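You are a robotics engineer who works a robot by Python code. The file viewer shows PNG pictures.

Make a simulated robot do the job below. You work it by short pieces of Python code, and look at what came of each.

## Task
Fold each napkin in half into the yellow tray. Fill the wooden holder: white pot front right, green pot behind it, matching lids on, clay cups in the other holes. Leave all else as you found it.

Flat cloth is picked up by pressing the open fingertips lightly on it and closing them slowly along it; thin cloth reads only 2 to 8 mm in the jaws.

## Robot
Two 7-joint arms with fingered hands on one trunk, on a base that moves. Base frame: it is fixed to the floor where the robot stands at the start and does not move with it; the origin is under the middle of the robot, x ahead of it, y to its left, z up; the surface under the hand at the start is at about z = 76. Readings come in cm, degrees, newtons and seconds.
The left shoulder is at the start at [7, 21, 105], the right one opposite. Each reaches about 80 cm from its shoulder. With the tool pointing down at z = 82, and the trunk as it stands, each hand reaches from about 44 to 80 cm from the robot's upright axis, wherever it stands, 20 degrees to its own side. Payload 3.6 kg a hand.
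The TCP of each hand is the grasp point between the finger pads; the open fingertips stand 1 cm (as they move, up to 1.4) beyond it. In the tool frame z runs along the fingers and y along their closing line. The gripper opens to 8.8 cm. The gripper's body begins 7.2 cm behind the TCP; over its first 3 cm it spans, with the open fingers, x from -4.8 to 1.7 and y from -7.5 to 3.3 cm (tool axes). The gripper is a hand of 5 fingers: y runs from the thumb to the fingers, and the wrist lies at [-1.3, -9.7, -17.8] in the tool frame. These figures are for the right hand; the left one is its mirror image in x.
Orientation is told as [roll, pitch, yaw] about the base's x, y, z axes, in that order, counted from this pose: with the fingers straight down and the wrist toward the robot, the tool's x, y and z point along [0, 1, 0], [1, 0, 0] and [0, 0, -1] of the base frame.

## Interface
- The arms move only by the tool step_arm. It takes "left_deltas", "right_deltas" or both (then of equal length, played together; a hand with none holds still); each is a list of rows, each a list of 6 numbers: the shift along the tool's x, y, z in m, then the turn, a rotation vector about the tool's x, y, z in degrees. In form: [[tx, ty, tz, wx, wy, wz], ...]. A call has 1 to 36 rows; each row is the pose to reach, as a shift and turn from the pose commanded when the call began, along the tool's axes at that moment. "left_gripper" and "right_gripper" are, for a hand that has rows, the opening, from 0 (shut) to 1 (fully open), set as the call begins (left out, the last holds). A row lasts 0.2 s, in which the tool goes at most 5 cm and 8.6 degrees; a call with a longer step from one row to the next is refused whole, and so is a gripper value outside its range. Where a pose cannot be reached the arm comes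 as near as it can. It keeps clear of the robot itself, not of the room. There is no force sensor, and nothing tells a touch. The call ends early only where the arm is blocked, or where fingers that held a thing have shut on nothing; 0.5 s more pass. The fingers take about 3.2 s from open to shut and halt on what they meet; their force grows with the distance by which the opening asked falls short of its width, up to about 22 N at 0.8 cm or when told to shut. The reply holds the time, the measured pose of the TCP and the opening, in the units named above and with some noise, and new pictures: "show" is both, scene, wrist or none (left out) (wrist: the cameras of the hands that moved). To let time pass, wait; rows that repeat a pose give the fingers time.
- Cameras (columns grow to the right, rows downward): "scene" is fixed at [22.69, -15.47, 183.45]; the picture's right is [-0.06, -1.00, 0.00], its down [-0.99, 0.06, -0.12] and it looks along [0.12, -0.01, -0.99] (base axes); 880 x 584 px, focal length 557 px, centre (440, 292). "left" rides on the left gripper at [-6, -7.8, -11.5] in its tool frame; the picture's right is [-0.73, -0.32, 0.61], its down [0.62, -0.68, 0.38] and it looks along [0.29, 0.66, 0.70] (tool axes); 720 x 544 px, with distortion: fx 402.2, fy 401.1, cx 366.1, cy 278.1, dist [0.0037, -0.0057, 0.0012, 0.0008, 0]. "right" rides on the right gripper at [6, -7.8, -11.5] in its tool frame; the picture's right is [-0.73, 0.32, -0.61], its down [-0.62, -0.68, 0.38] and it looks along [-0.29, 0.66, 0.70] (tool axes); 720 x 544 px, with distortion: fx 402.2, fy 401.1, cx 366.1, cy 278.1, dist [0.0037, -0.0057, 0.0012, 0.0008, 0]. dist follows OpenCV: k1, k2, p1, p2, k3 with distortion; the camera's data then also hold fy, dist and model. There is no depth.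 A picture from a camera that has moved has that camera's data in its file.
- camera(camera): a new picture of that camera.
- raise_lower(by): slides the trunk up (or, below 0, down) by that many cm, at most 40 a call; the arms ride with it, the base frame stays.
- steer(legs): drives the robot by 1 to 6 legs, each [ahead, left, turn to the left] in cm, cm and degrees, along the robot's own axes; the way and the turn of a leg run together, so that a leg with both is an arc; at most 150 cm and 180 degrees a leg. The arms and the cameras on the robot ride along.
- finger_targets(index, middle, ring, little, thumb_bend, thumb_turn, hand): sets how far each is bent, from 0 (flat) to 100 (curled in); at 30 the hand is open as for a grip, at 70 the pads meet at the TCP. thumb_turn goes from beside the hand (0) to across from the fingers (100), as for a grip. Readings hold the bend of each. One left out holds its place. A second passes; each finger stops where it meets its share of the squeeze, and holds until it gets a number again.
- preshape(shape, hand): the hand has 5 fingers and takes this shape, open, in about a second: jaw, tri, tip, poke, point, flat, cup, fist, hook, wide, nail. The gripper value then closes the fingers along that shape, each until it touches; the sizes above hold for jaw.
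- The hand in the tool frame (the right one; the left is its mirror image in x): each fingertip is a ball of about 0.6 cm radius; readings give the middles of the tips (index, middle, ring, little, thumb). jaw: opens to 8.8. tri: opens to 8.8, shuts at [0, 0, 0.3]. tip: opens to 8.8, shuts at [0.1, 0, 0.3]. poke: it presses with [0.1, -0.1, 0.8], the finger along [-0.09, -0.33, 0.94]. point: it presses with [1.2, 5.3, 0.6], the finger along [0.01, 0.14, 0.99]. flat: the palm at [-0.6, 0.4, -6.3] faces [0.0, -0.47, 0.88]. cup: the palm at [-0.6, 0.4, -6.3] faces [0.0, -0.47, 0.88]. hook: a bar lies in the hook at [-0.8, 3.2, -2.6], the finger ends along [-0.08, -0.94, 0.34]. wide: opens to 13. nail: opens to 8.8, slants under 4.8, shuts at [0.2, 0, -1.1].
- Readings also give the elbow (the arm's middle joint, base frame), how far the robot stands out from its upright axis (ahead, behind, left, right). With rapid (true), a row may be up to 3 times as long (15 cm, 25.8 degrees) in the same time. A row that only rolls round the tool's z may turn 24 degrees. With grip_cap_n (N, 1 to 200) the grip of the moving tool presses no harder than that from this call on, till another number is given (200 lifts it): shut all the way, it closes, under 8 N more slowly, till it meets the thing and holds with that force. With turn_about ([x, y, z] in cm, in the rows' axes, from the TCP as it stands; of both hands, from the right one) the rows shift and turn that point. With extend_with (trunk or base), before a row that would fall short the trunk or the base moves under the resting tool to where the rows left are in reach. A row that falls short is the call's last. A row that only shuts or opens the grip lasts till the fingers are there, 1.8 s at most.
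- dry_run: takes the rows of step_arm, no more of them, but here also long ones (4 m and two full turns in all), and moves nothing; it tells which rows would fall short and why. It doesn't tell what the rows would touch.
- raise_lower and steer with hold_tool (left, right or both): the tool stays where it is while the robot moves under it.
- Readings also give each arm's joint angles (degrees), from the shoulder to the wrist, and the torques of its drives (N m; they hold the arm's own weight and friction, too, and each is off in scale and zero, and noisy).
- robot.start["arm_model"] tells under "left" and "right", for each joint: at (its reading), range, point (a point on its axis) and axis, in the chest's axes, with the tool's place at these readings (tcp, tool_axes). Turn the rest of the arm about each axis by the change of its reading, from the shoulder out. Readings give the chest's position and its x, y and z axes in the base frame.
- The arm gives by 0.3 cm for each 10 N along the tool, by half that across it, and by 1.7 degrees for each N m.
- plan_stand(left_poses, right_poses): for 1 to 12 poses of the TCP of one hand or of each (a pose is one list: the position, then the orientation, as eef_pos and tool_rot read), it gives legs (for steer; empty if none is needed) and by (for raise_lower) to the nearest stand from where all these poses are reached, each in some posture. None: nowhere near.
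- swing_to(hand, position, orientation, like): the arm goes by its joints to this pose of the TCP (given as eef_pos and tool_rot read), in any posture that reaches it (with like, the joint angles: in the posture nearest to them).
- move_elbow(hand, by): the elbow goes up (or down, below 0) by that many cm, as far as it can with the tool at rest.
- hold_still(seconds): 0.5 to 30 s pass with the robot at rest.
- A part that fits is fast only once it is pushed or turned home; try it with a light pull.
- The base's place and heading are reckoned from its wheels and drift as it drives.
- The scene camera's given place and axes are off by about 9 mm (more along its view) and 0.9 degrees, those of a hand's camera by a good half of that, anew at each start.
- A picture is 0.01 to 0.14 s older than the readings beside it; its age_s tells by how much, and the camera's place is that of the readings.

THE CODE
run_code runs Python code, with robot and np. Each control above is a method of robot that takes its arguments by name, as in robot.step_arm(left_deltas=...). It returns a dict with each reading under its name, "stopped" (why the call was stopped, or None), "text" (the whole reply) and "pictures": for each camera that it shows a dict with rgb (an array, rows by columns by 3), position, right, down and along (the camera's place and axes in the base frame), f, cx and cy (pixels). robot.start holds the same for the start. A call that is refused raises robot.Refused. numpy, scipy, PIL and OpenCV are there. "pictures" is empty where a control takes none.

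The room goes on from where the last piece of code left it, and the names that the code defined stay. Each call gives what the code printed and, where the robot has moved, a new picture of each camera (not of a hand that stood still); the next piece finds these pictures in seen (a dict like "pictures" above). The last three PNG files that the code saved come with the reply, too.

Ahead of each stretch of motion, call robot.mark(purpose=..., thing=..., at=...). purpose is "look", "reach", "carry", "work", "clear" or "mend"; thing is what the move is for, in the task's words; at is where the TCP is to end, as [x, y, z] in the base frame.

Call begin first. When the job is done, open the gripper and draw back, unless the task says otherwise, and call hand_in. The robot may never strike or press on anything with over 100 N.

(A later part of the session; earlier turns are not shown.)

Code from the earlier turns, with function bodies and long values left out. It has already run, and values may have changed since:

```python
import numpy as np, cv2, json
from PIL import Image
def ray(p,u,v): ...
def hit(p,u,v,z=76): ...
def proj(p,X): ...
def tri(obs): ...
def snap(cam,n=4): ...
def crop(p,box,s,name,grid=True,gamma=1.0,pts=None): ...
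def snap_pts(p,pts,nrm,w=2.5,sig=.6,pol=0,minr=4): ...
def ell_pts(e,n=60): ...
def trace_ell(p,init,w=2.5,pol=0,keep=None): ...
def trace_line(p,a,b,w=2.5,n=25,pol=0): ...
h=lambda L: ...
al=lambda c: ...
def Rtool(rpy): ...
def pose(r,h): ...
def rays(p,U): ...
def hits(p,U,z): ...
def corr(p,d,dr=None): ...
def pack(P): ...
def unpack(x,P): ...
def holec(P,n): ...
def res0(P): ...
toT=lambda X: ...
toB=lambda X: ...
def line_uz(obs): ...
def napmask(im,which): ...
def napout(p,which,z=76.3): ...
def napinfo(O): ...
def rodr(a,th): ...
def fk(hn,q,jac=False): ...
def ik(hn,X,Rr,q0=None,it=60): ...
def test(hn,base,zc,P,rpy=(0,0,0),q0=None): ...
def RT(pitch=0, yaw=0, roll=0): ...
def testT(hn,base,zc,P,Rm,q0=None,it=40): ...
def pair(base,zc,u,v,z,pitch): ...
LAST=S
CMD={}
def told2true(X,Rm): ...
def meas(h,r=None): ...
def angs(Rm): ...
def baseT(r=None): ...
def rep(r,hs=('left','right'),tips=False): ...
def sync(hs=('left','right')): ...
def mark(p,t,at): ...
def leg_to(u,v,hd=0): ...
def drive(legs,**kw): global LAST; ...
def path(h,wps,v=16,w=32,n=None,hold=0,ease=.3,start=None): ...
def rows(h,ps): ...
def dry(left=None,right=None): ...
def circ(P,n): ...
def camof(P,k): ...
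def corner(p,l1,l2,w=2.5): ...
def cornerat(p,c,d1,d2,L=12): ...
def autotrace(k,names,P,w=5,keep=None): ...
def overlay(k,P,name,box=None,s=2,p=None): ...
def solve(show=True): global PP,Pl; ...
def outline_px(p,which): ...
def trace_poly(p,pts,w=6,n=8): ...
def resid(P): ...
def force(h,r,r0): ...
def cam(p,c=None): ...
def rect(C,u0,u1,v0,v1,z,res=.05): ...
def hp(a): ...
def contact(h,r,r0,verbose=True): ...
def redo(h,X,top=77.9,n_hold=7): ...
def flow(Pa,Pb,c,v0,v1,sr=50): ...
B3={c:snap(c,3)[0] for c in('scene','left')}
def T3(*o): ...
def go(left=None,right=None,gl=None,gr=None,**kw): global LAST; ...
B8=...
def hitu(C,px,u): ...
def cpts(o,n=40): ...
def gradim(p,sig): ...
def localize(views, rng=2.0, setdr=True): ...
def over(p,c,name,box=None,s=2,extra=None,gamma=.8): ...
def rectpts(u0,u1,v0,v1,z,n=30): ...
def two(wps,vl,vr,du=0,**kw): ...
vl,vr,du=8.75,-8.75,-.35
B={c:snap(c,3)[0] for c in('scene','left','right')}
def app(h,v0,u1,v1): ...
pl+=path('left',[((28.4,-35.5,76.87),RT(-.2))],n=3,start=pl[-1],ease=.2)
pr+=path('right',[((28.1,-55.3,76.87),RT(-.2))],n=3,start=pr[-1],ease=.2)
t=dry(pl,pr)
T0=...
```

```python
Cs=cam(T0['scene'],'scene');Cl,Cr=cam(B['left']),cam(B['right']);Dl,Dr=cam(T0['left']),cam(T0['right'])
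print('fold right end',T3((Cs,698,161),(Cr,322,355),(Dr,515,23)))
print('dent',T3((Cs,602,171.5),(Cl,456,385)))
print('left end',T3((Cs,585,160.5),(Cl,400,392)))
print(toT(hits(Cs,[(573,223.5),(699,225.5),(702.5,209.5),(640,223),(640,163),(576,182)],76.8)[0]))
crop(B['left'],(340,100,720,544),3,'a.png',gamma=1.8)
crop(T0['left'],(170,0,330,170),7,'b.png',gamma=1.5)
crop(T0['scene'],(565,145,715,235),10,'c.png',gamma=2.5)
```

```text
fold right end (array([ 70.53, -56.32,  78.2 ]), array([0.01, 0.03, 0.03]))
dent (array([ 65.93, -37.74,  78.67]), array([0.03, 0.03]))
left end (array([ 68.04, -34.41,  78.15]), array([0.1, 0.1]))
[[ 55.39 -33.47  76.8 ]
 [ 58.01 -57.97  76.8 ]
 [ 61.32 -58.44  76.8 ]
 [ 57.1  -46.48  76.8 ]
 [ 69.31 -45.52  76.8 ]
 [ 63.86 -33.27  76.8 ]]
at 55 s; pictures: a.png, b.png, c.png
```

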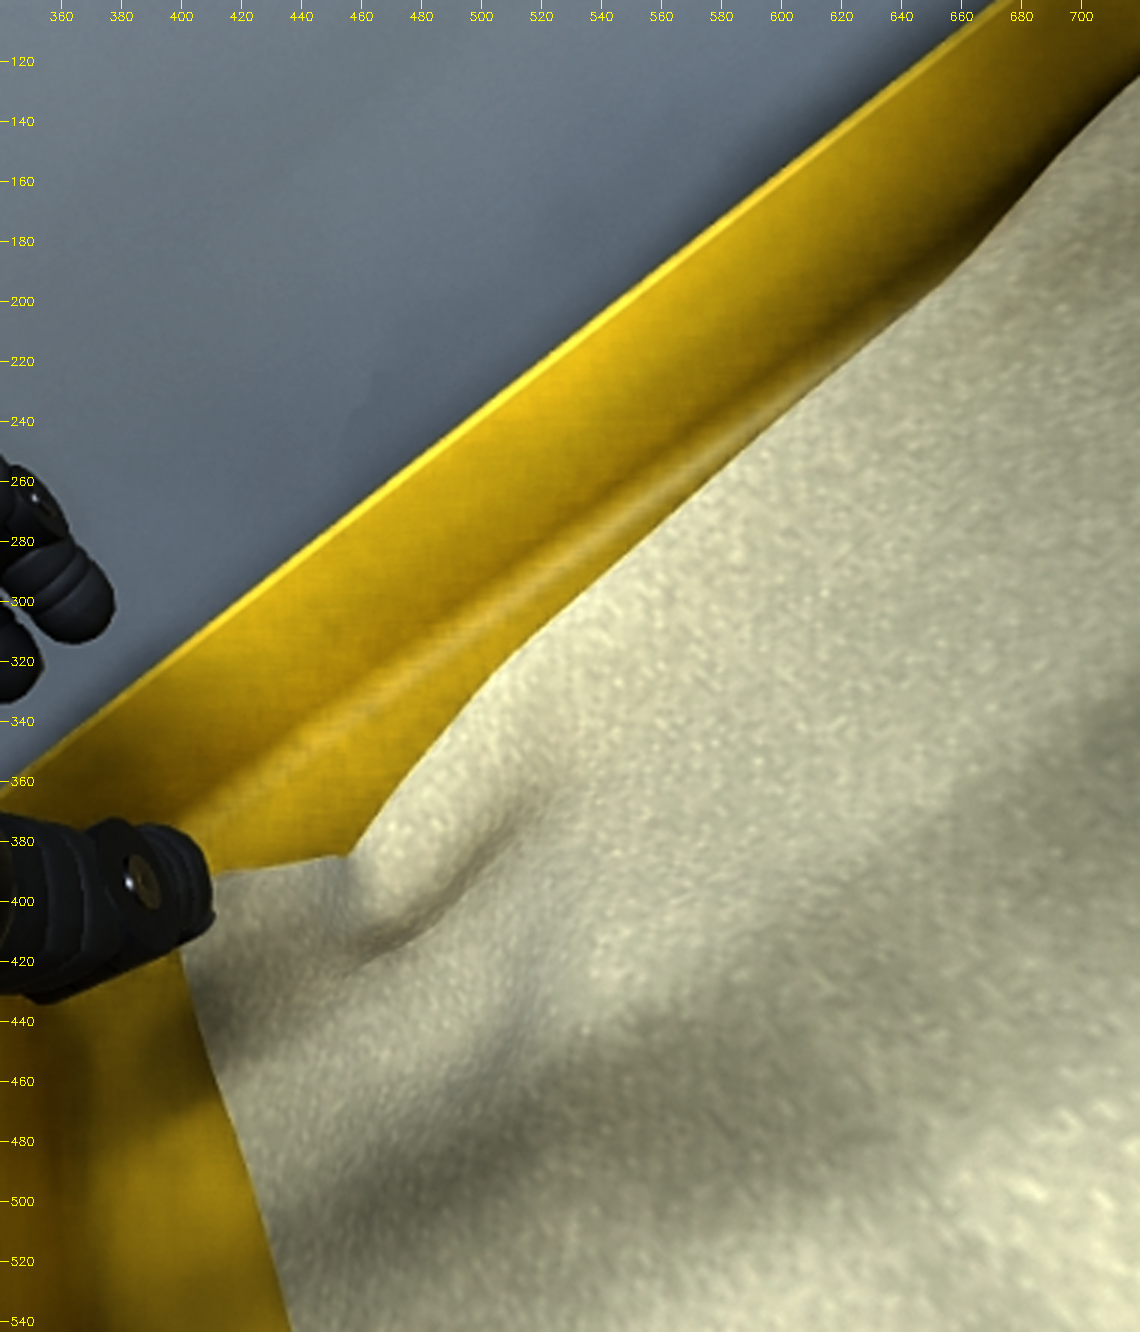

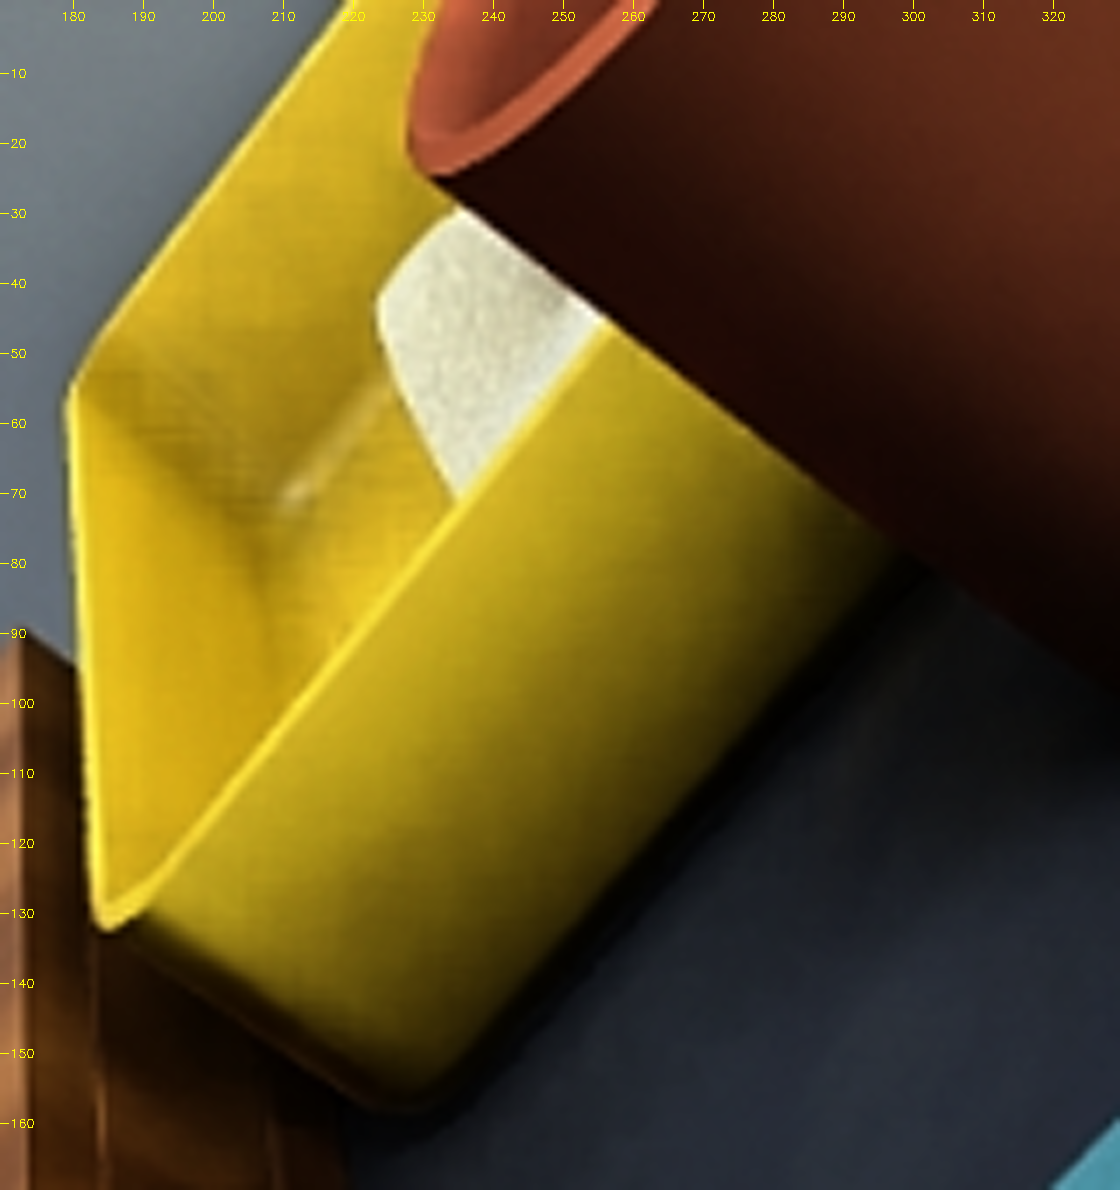

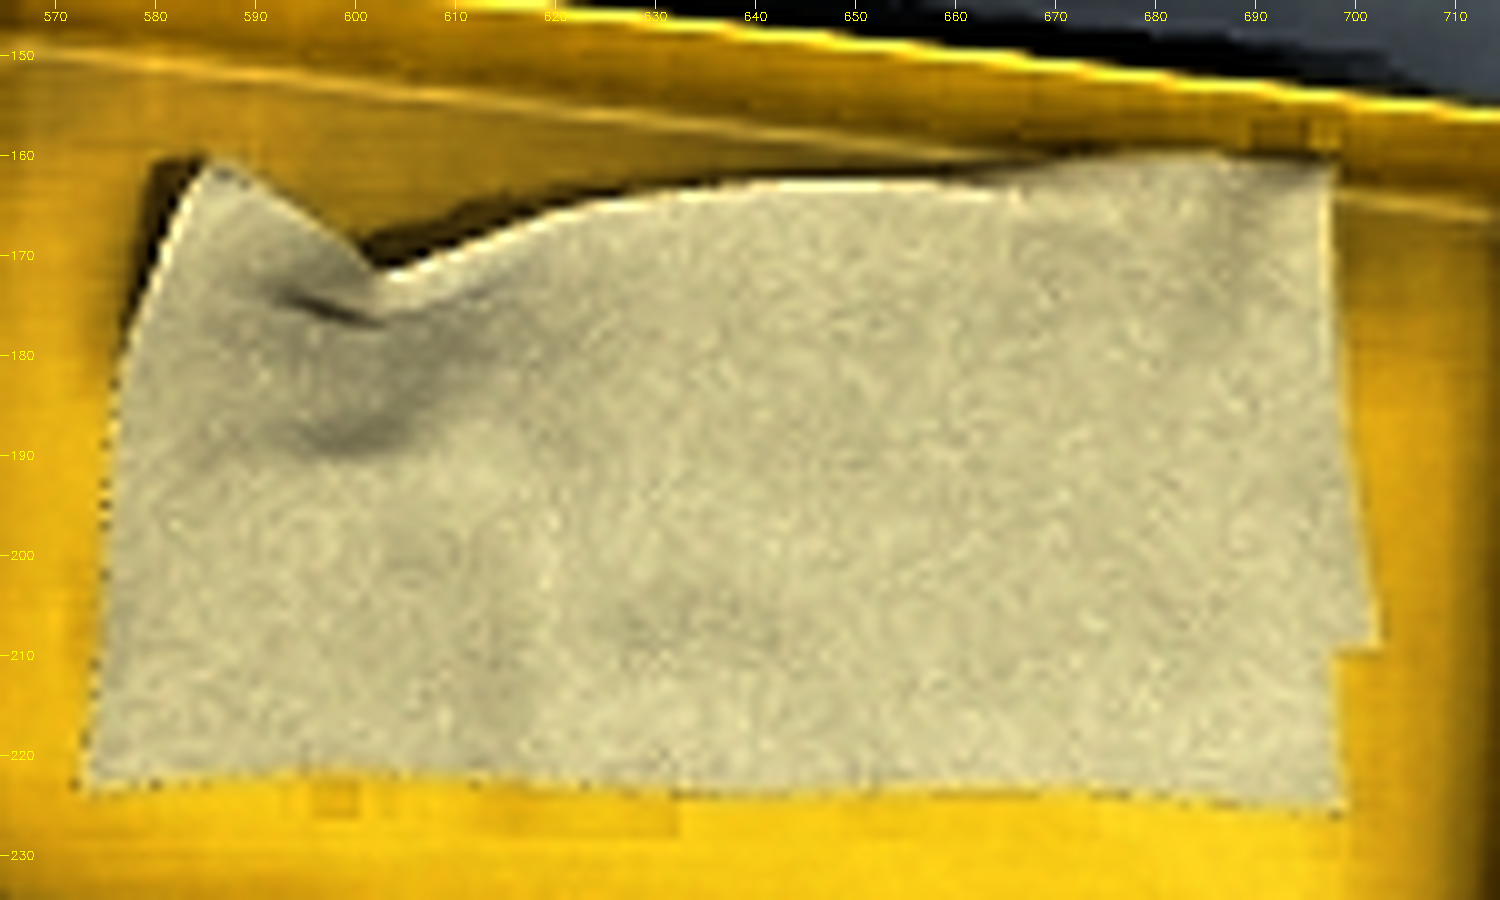

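```python
b=baseT()
for base,zc in[(b,105),(b,97),((-8,-36,0),105),((-6,-35,0),105),((-8,-36,-5),105),((-6,-33,-5),105),((-5,-33,0),105)]:
    print(np.round(base,1),zc,[[round(testT(hn,base,zc,P,RT(p))[0]) for p in(0,5,10,15)] for hn,P in(('left',(66.1,-37.5,78.2)),('right',(66,-54,78.2)))],'teal',pair(base,zc,28.3,-45,77,0))
a=rect(cam(B['left']),54,72,-50,-30,77.2,.025);c=rect(Cs,54,72,-50,-30,77.2,.025)
f=lambda x:np.clip((x.astype(float)-120)*2.2,0,255).astype(np.uint8)
Image.fromarray(np.hstack([f(a),f(c)])).save('a.png')
```

```text
[-11.8 -44.    0.4] 105 [[-5, -4, -2, 18], [-4, -2, 19, 30]] teal [9, 6]
[-11.8 -44.    0.4] 97 [[-4, -2, 15, 26], [-3, 10, 30, 34]] teal [5, 2]
[ -8 -36   0] 105 [[-3, -1, 15, 19], [38, 39, 39, 39]] teal [11, -4]
[ -6 -35   0] 105 [[0, 15, 19, 22], [38, 38, 38, 39]] teal [10, -9]
[ -8 -36  -5] 105 [[16, 24, 27, 30], [18, 33, 37, 40]] teal [8, 0]
[ -6 -33  -5] 105 [[18, 23, 25, 27], [39, 40, 39, 39]] teal [10, -5]
[ -5 -33   0] 105 [[5, 14, 18, 20], [38, 38, 38, 39]] teal [11, -11]
at 55 s; pictures: a.png
```

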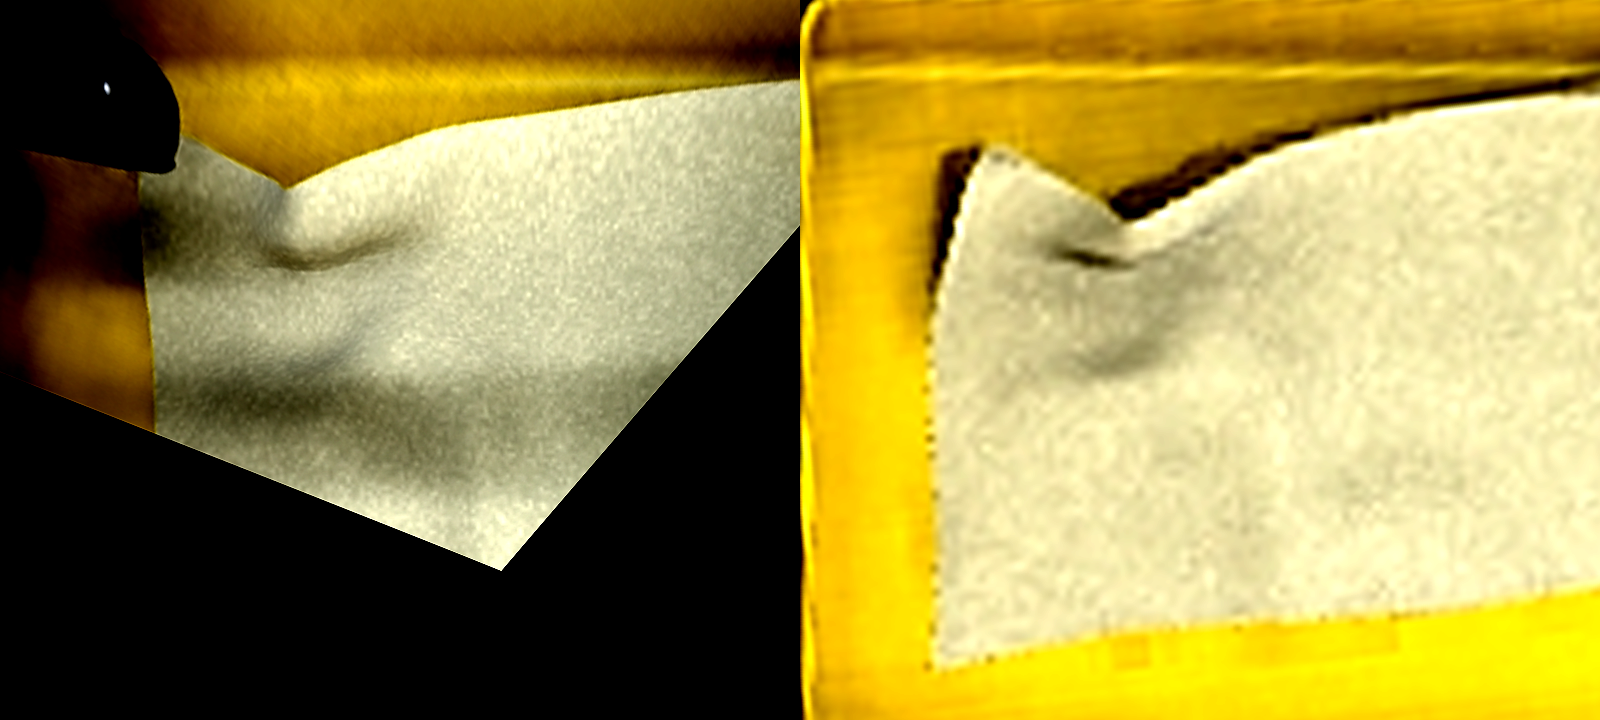

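```python
mark('mend','cream napkin',(45,-37.5,88))
pl=path('left',[((29.5,-35.6,80.5),RT(0)),((37,-36.5,87),RT(0,3)),((47,-37.5,88),RT(2,5))],v=16)
pr=path('right',[((29.2,-55.4,80.5),RT(0)),((37,-56,87),RT(0,3)),((46,-57.5,88),RT(2,5))],n=len(pl))
go(pl[:3],pr[:3]) if False else None
rep(go(pl,pr))
rep(drive([leg_to(-8,-35.5,-5)]))
M0={c:snap(c,3)[0] for c in('scene','left','right')}
localize([(M0['left'],'left',['hB3','hB2','hF3','c5']),(M0['right'],'right',['hB3','hF3','glid','c5'])])
rep(LAST)
```

```text
t 57.9 stopped None base [-11.83 -44.01   0.36] chest z 105.03
  left [ 46.87 -37.62  88.03] p/y/r [1.9  4.86 0.1 ] w 7.66 q [112.0, 24.0, -118.0, 98.0, 66.0, -62.0, 89.0] tq [15.54, 0.74, 5.66, -1.55, -0.45, 0.01, 0.06]
     off cmd [-0.13 -0.12  0.03]
  right [ 45.96 -57.61  87.97] p/y/r [1.9  4.76 0.4 ] w 7.39 q [114.0, 39.0, -120.0, 106.0, 65.0, -54.0, 74.0] tq [13.2, -1.24, 6.32, -1.63, -0.38, 0.14, 0.05]
     off cmd [-0.04 -0.11 -0.03]
  !! ["left joints allow a turn about the tool's z of: [120.0, -70.0]", "right joints allow a turn about the tool's z of: [90.0, -110.0]"]
t 59.7 stopped None base [ -7.89 -35.69  -5.44] chest z 105.03
  left [ 51.18 -34.69  88.05] p/y/r [ 2.   -0.64  0.1 ] w 7.66 q [112.0, 24.0, -118.0, 98.0, 66.0, -62.0, 89.0] tq [15.34, 0.46, 5.63, -1.93, -0.41, 0.03, 0.01]
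     off cmd [0. 0. 0.]
  right [ 48.38 -54.48  87.99] p/y/r [ 1.9  -0.74  0.4 ] w 7.39 q [114.0, 39.0, -120.0, 106.0, 65.0, -54.0, 74.0] tq [12.93, -1.25, 6.31, -1.91, -0.33, 0.26, -0.02]
     off cmd [0. 0. 0.]
drift [0.32 1.02 0.41] sd [0.01 0.01 0.03] median px 0.2
t 59.7 stopped None base [ -7.93 -35.9   -5.29] chest z 105.03
  left [ 51.13 -34.75  88.05] p/y/r [ 2.   -0.49  0.1 ] w 7.66 q [112.0, 24.0, -118.0, 98.0, 66.0, -62.0, 89.0] tq [15.34, 0.46, 5.63, -1.93, -0.41, 0.03, 0.01]
     off cmd [0. 0. 0.]
  right [ 48.39 -54.55  87.99] p/y/r [ 1.9  -0.59  0.4 ] w 7.39 q [114.0, 39.0, -120.0, 106.0, 65.0, -54.0, 74.0] tq [12.93, -1.25, 6.31, -1.91, -0.33, 0.26, -0.02]
     off cmd [-0.  0.  0.]
at 60 s; pictures: scene, right, left
```

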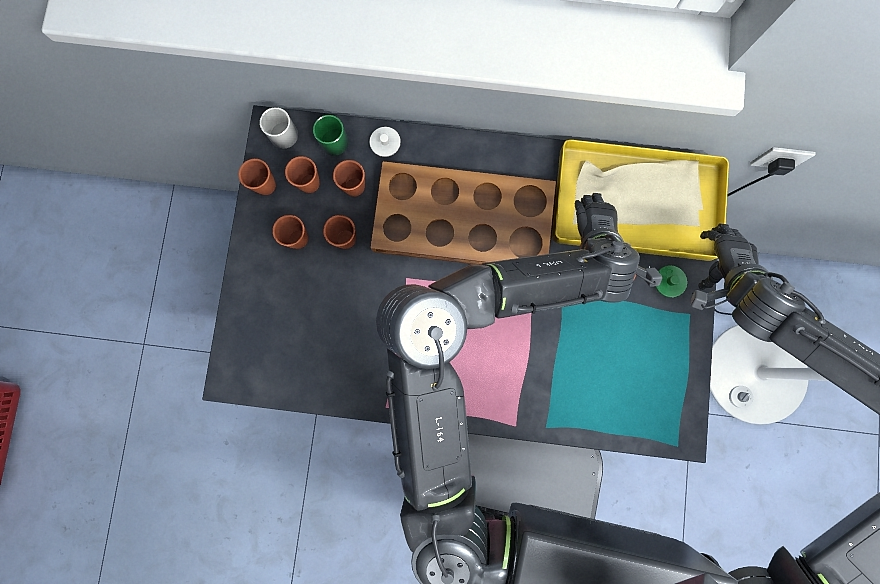

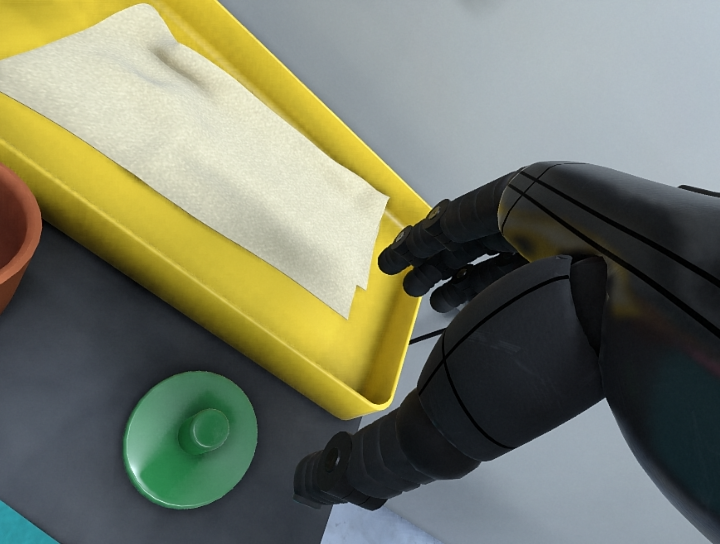

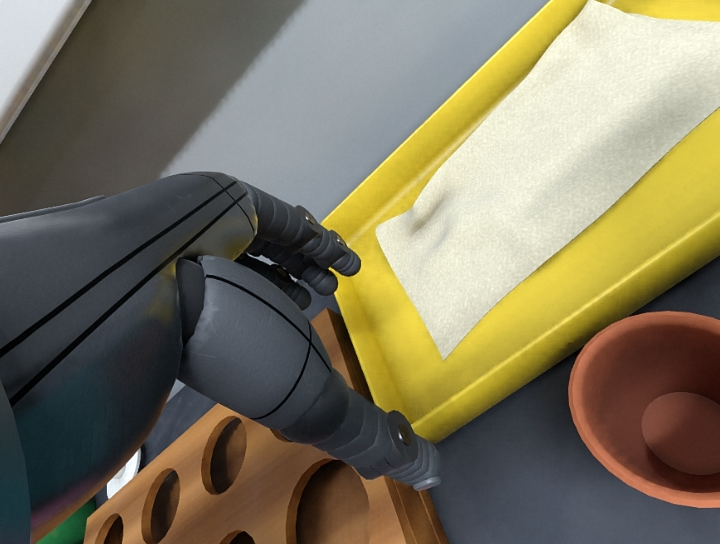

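```python
M0={c:snap(c,10)[0] for c in('scene','left','right')}
def sweep(Cs_,box,zs,res=.08,win=9):
    sc=[]
    for z in zs:
        ims=[]
        for C in Cs_:
            g=cv2.cvtColor(rect(C,*box,z,res),cv2.COLOR_RGB2GRAY).astype(np.float32);g=cv2.GaussianBlur(g,(0,0),1.2)-cv2.GaussianBlur(g,(0,0),4);ims.append(g)
        bl=lambda x:cv2.GaussianBlur(x,(0,0),win);t=0
        for i in range(len(ims)):
            for j in range(i): t=t+bl(ims[i]*ims[j])/np.sqrt(bl(ims[i]**2)*bl(ims[j]**2)+1e-4)
        sc.append(t)
    sc=np.array(sc);return np.array(zs)[sc.argmax(0)],sc.max(0)
Cl,Cr=cam(M0['left']),cam(M0['right'])
box=(54,72,-60,-31)
Z,Q=sweep([Cl,Cr],box,np.arange(76,79.5,.05))
for u in np.arange(70,55,-1): print(u,' '.join('%4.1f'%(Z[int((72-u)/.08),int((-31-v)/.08)]-76) if Q[int((72-u)/.08),int((-31-v)/.08)]>.3 else '  . ' for v in np.arange(-33,-59,-1.25)))
im=cv2.applyColorMap(np.clip((Z-76.2)/2.5*255,0,255).astype(np.uint8),cv2.COLORMAP_TURBO)[...,::-1]*(Q>.25)[...,None]
Image.fromarray(cv2.resize(np.vstack([im.astype(np.uint8),rect(Cl,*box,76.8,.08),rect(Cr,*box,76.8,.08)]),None,fx=2,fy=2)).save('a.png')
crop(M0['left'],(360,0,720,380),3,'b.png',gamma=2.5);crop(M0['right'],(0,0,420,330),3,'c.png',gamma=2.5)
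```

```text
70   .   0.0  0.6  1.4  1.7  1.8  1.9  1.8  1.8  1.9  1.8  1.5  1.4  1.5  1.4  1.4  1.5  1.7  2.1  2.3  2.3
69   .    .   1.0  1.8  2.3  2.2  2.1  2.0  1.9  1.8  1.8  1.5  1.4  1.5  1.4  1.4  1.5  1.7  2.3  2.5   . 
68   .    .   1.4  2.0  2.6  2.5  2.3  2.1  1.9  1.9  1.8  1.6  1.6  1.7  1.6  0.6  0.5  0.5  0.7  2.8   . 
67   .   2.6  1.7  2.4  2.7  2.7  2.5  2.2  2.1  2.1  0.6  0.6  0.5  0.5  0.5  0.5  0.5  0.5  0.6  0.6   . 
66   .   2.8  0.6  0.7  0.8  0.9  0.8  0.6  0.5  0.5  0.5  0.5  0.5  0.5  0.5  0.5  0.5  0.5  0.5  3.4   . 
65   .   0.9  0.6  0.7  1.0  1.0  1.0  0.7  0.5  0.5  0.5  0.5  0.5  0.5  0.5  0.5  0.5  0.5  0.5  3.4   . 
64  0.3  0.6  0.6  0.7  1.0  1.2  1.2  0.8  0.6  0.5  0.5  0.5  0.5  0.5  0.5  0.5  0.5  0.5  0.6  2.2  2.3
63  0.3  0.4  0.6  0.8  1.1  1.3  1.4  1.1  0.7  0.5  0.5  0.5  0.5  0.5  0.5  0.5  0.5  0.5  0.6  2.6  2.6
62  0.4  0.4  0.6  0.9  1.1  1.3  1.3  1.2  0.8  0.6  0.5  0.5  0.5  0.5  0.5  0.5  0.5  0.5  3.0  2.9  2.8
61  0.4  0.4  0.5  0.7  0.7  0.7  1.0  1.1  0.8  0.6  0.5  0.5  0.5  0.5  0.5  0.5  0.5  0.6   .    .    . 
60   .   0.4  0.5  0.5  0.6  0.6  0.7  0.9  0.8  0.7  0.6  0.6  0.6  0.5  0.6  0.5  0.6   .    .    .    . 
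59   .   0.5  0.5  0.5  0.5  0.5  0.6  0.9  0.9  0.7  0.7  0.6  0.6  0.5  0.5  0.5   .    .    .    .    . 
58   .    .   0.5  0.5  0.5  0.5  0.5  0.6  0.7  0.6  0.6  0.5  0.5  0.5  0.5  0.4   .    .    .    .    . 
57   .    .    .   0.5  0.5  0.5  0.5  0.6  0.5  0.5  0.5  0.5  0.5  0.4  0.5   .    .    .    .    .    . 
56   .    .    .   0.5  0.5  0.5  0.5  0.6  0.5  0.5  0.5  0.5  0.5  0.5   .    .    .    .    .    .    .
at 60 s; pictures: a.png, b.png, c.png
```

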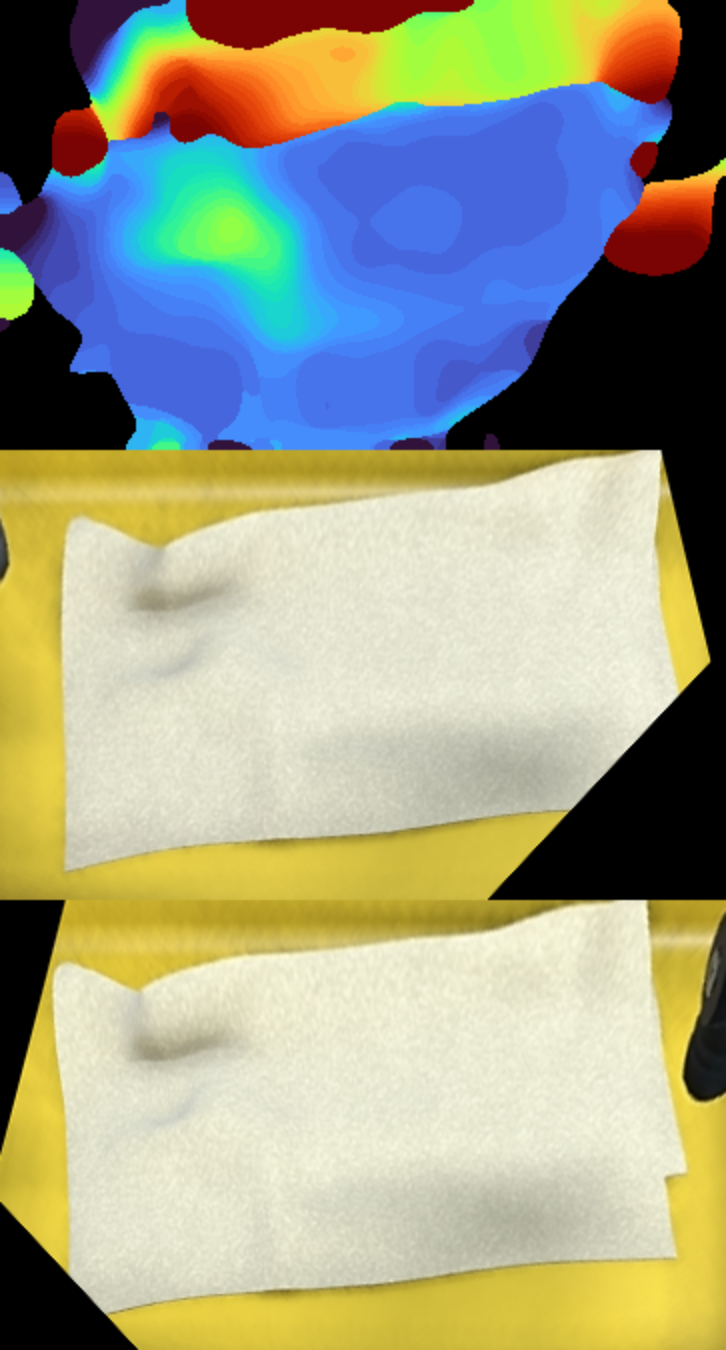

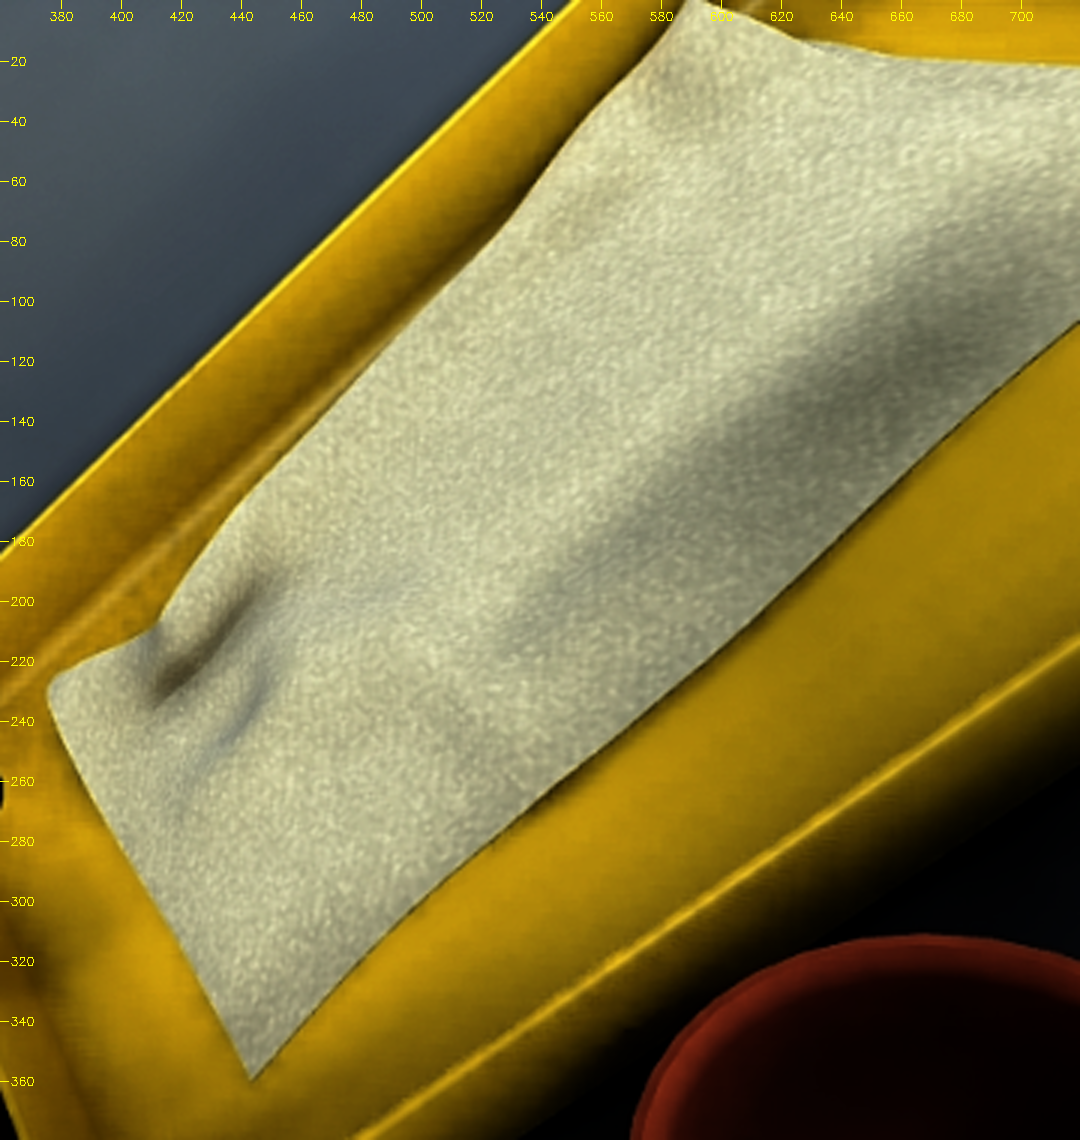

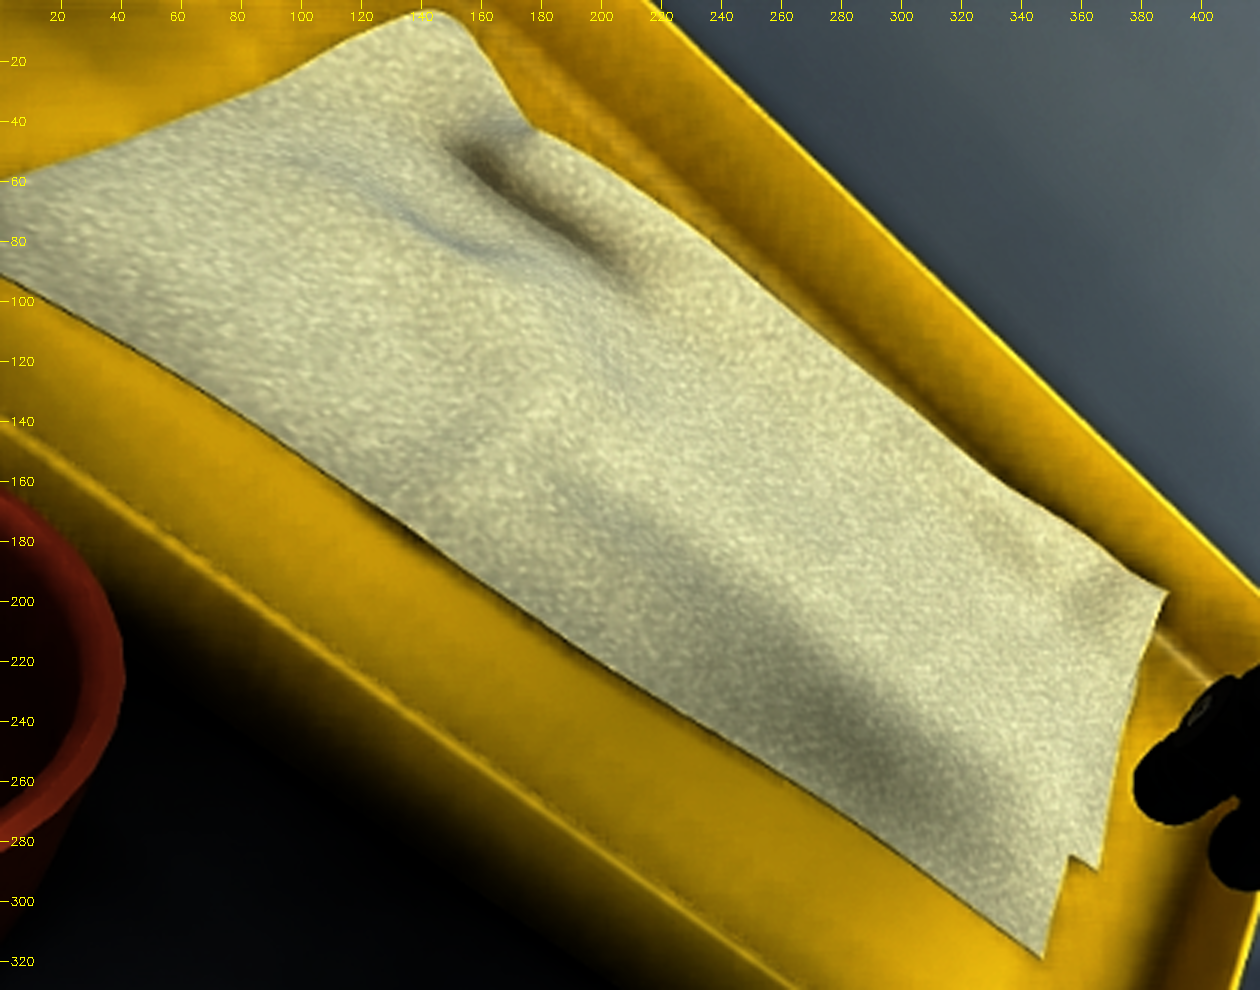

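```python
mark('mend','cream napkin',(66.0,-37.5,78.05))
pl=path('left',[((61,-36.8,86),RT(3)),((65.7,-37.5,82),RT(3)),((66.0,-37.5,78.05),RT(2))],v=10)
t=dry(pl);print(t,len(pl))
if t.startswith('every'):
    rep(go(pl,None,.4),hs=['left'],tips=True)
    M1={c:snap(c,3)[0] for c in('left','right')}
    crop(M1['right'],(0,0,360,250),4,'c.png',gamma=1.2)
```

```text
every row is in reach
left fingertips at the last pose, as now bent (base frame): [[62.1, -51.0, 77.8], [62.4, -49.6, 77.9], [62.6, -48.2, 78.2], [62.8, -46.9, 79.5], [53.7, -48.9, 77.6]] 15
t 64.1 stopped None base [ -7.93 -35.9   -5.29] chest z 105.05
  left [ 66.07 -37.52  77.99] p/y/r [ 2.1  -0.19  0.  ] w 3.57 q [86.0, -1.0, -112.0, 31.0, 76.0, -47.0, 52.0] tq [19.48, 0.78, 2.89, -1.16, -0.31, 0.26, 0.07]
     off cmd [ 0.07 -0.02 -0.06]
     tips [[-0.48, 2.32, 0.28], [0.89, 2.45, 0.25], [2.4, 2.37, -0.07], [3.58, 2.56, -0.98], [0.0, -2.4, 0.2]] [54.0, 54.0, 54.0, 54.0, 54.0, 100.0]
  !! ["left joints allow a turn about the tool's z of: [30.0, -10.0]"]
at 64 s; pictures: scene, left, c.png
```

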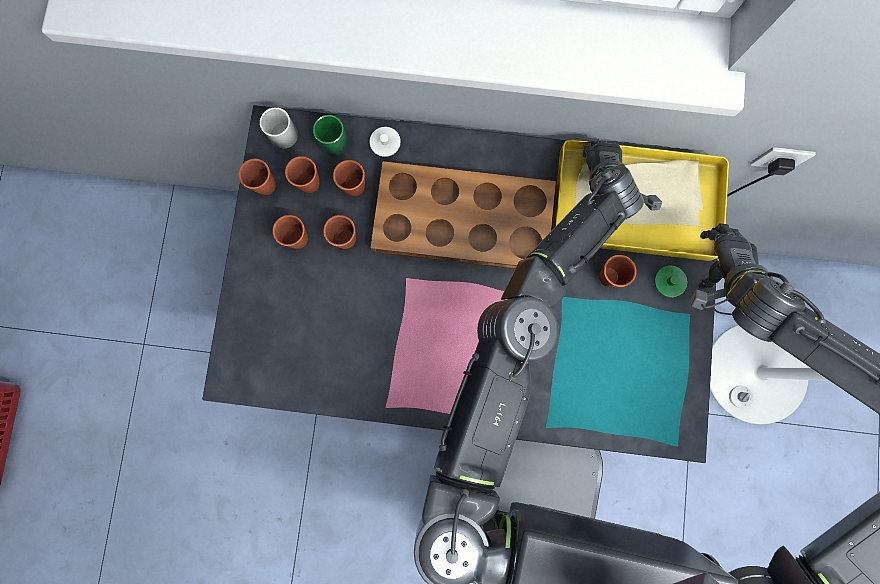

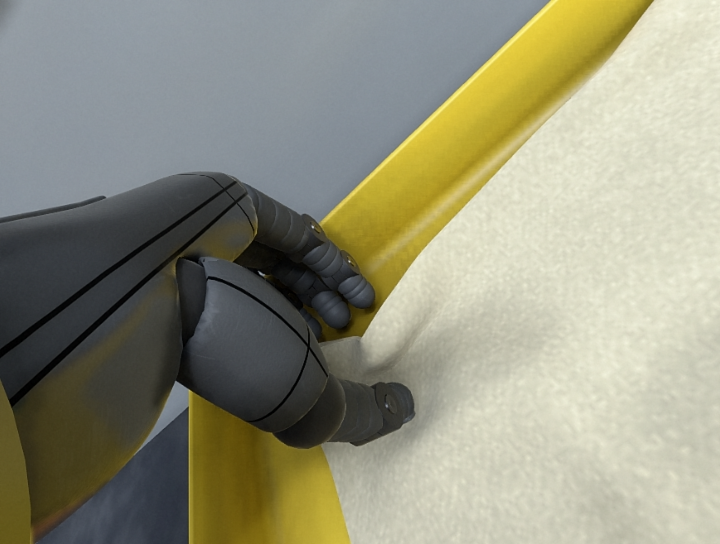

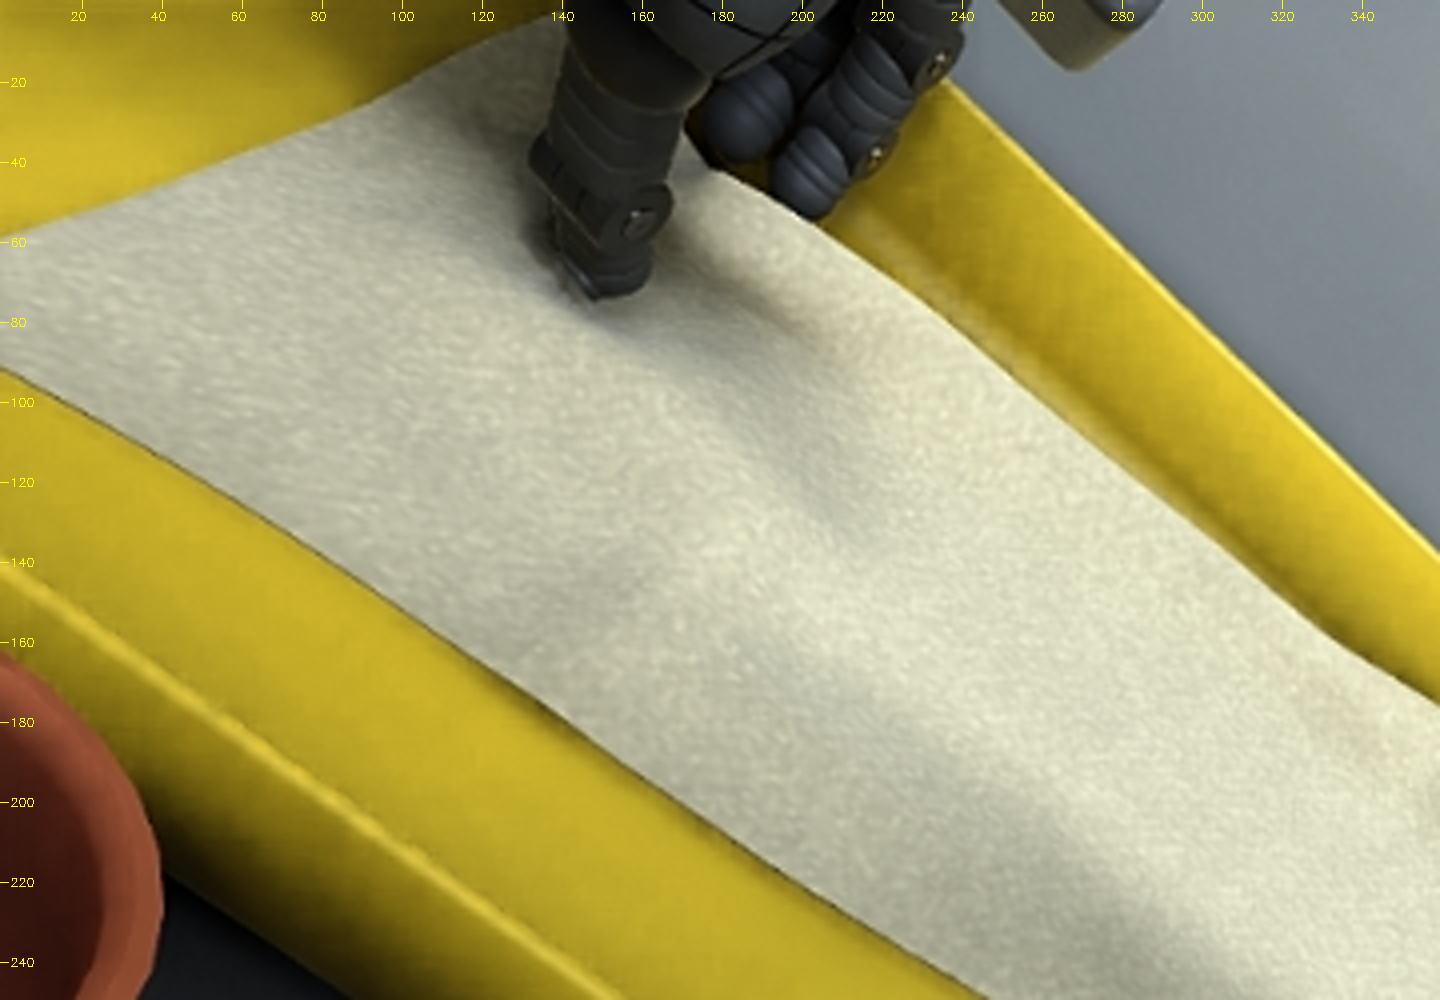

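```python
mark('mend','cream napkin',(61,-37,84))
rep(go([CMD['left']]*2,None,0,grip_cap_n=7),hs=['left'],tips=True)
M2={c:snap(c,2)[0] for c in('left','right')}
crop(M2['right'],(0,0,360,250),3,'c.png',gamma=1.2)
if LAST['left_grip_width']<.9:
    rep(go(path('left',[((64.5,-37.3,81),RT(2)),((60.5,-36.5,84),RT(2))],v=7)),hs=['left'],tips=True)
    M3={c:snap(c,3)[0] for c in('scene','left','right')}
    crop(M3['right'],(0,0,480,400),3,'b.png',gamma=1.5)
```

```text
t 66.6 stopped None base [ -7.93 -35.9   -5.29] chest z 105.05
  left [ 66.06 -37.45  78.08] p/y/r [ 2.1  -0.19  0.  ] w 0.0 q [86.0, -1.0, -112.0, 32.0, 76.0, -47.0, 52.0] tq [18.97, 0.34, 3.1, -1.41, -0.24, 0.29, 0.04]
     off cmd [0.06 0.05 0.03]
     tips [[-0.51, 0.26, 0.41], [0.94, 0.35, 0.41], [2.32, -0.15, 0.03], [3.55, 0.0, -1.06], [0.09, -0.88, 0.39]] [68.0, 70.0, 72.0, 72.0, 70.0, 100.0]
  !! ["left joints allow a turn about the tool's z of: [30.0, -10.0]"]
t 69.6 stopped None base [ -7.93 -35.9   -5.29] chest z 105.05
  left [ 60.61 -36.48  83.96] p/y/r [ 2.1  -0.19  0.  ] w 0.0 q [99.0, 14.0, -113.0, 67.0, 68.0, -56.0, 72.0] tq [17.54, 0.39, 5.44, -1.51, -0.32, 0.21, 0.01]
     off cmd [ 0.11  0.02 -0.04]
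     tips [[-0.51, 0.26, 0.41], [0.94, 0.35, 0.41], [2.32, -0.15, 0.03], [3.55, 0.0, -1.06], [0.09, -0.88, 0.39]] [68.0, 70.0, 72.0, 72.0, 70.0, 100.0]
  !! ["left joints allow a turn about the tool's z of: [80.0, -50.0]"]
at 70 s; pictures: scene, left, c.png, b.png
```

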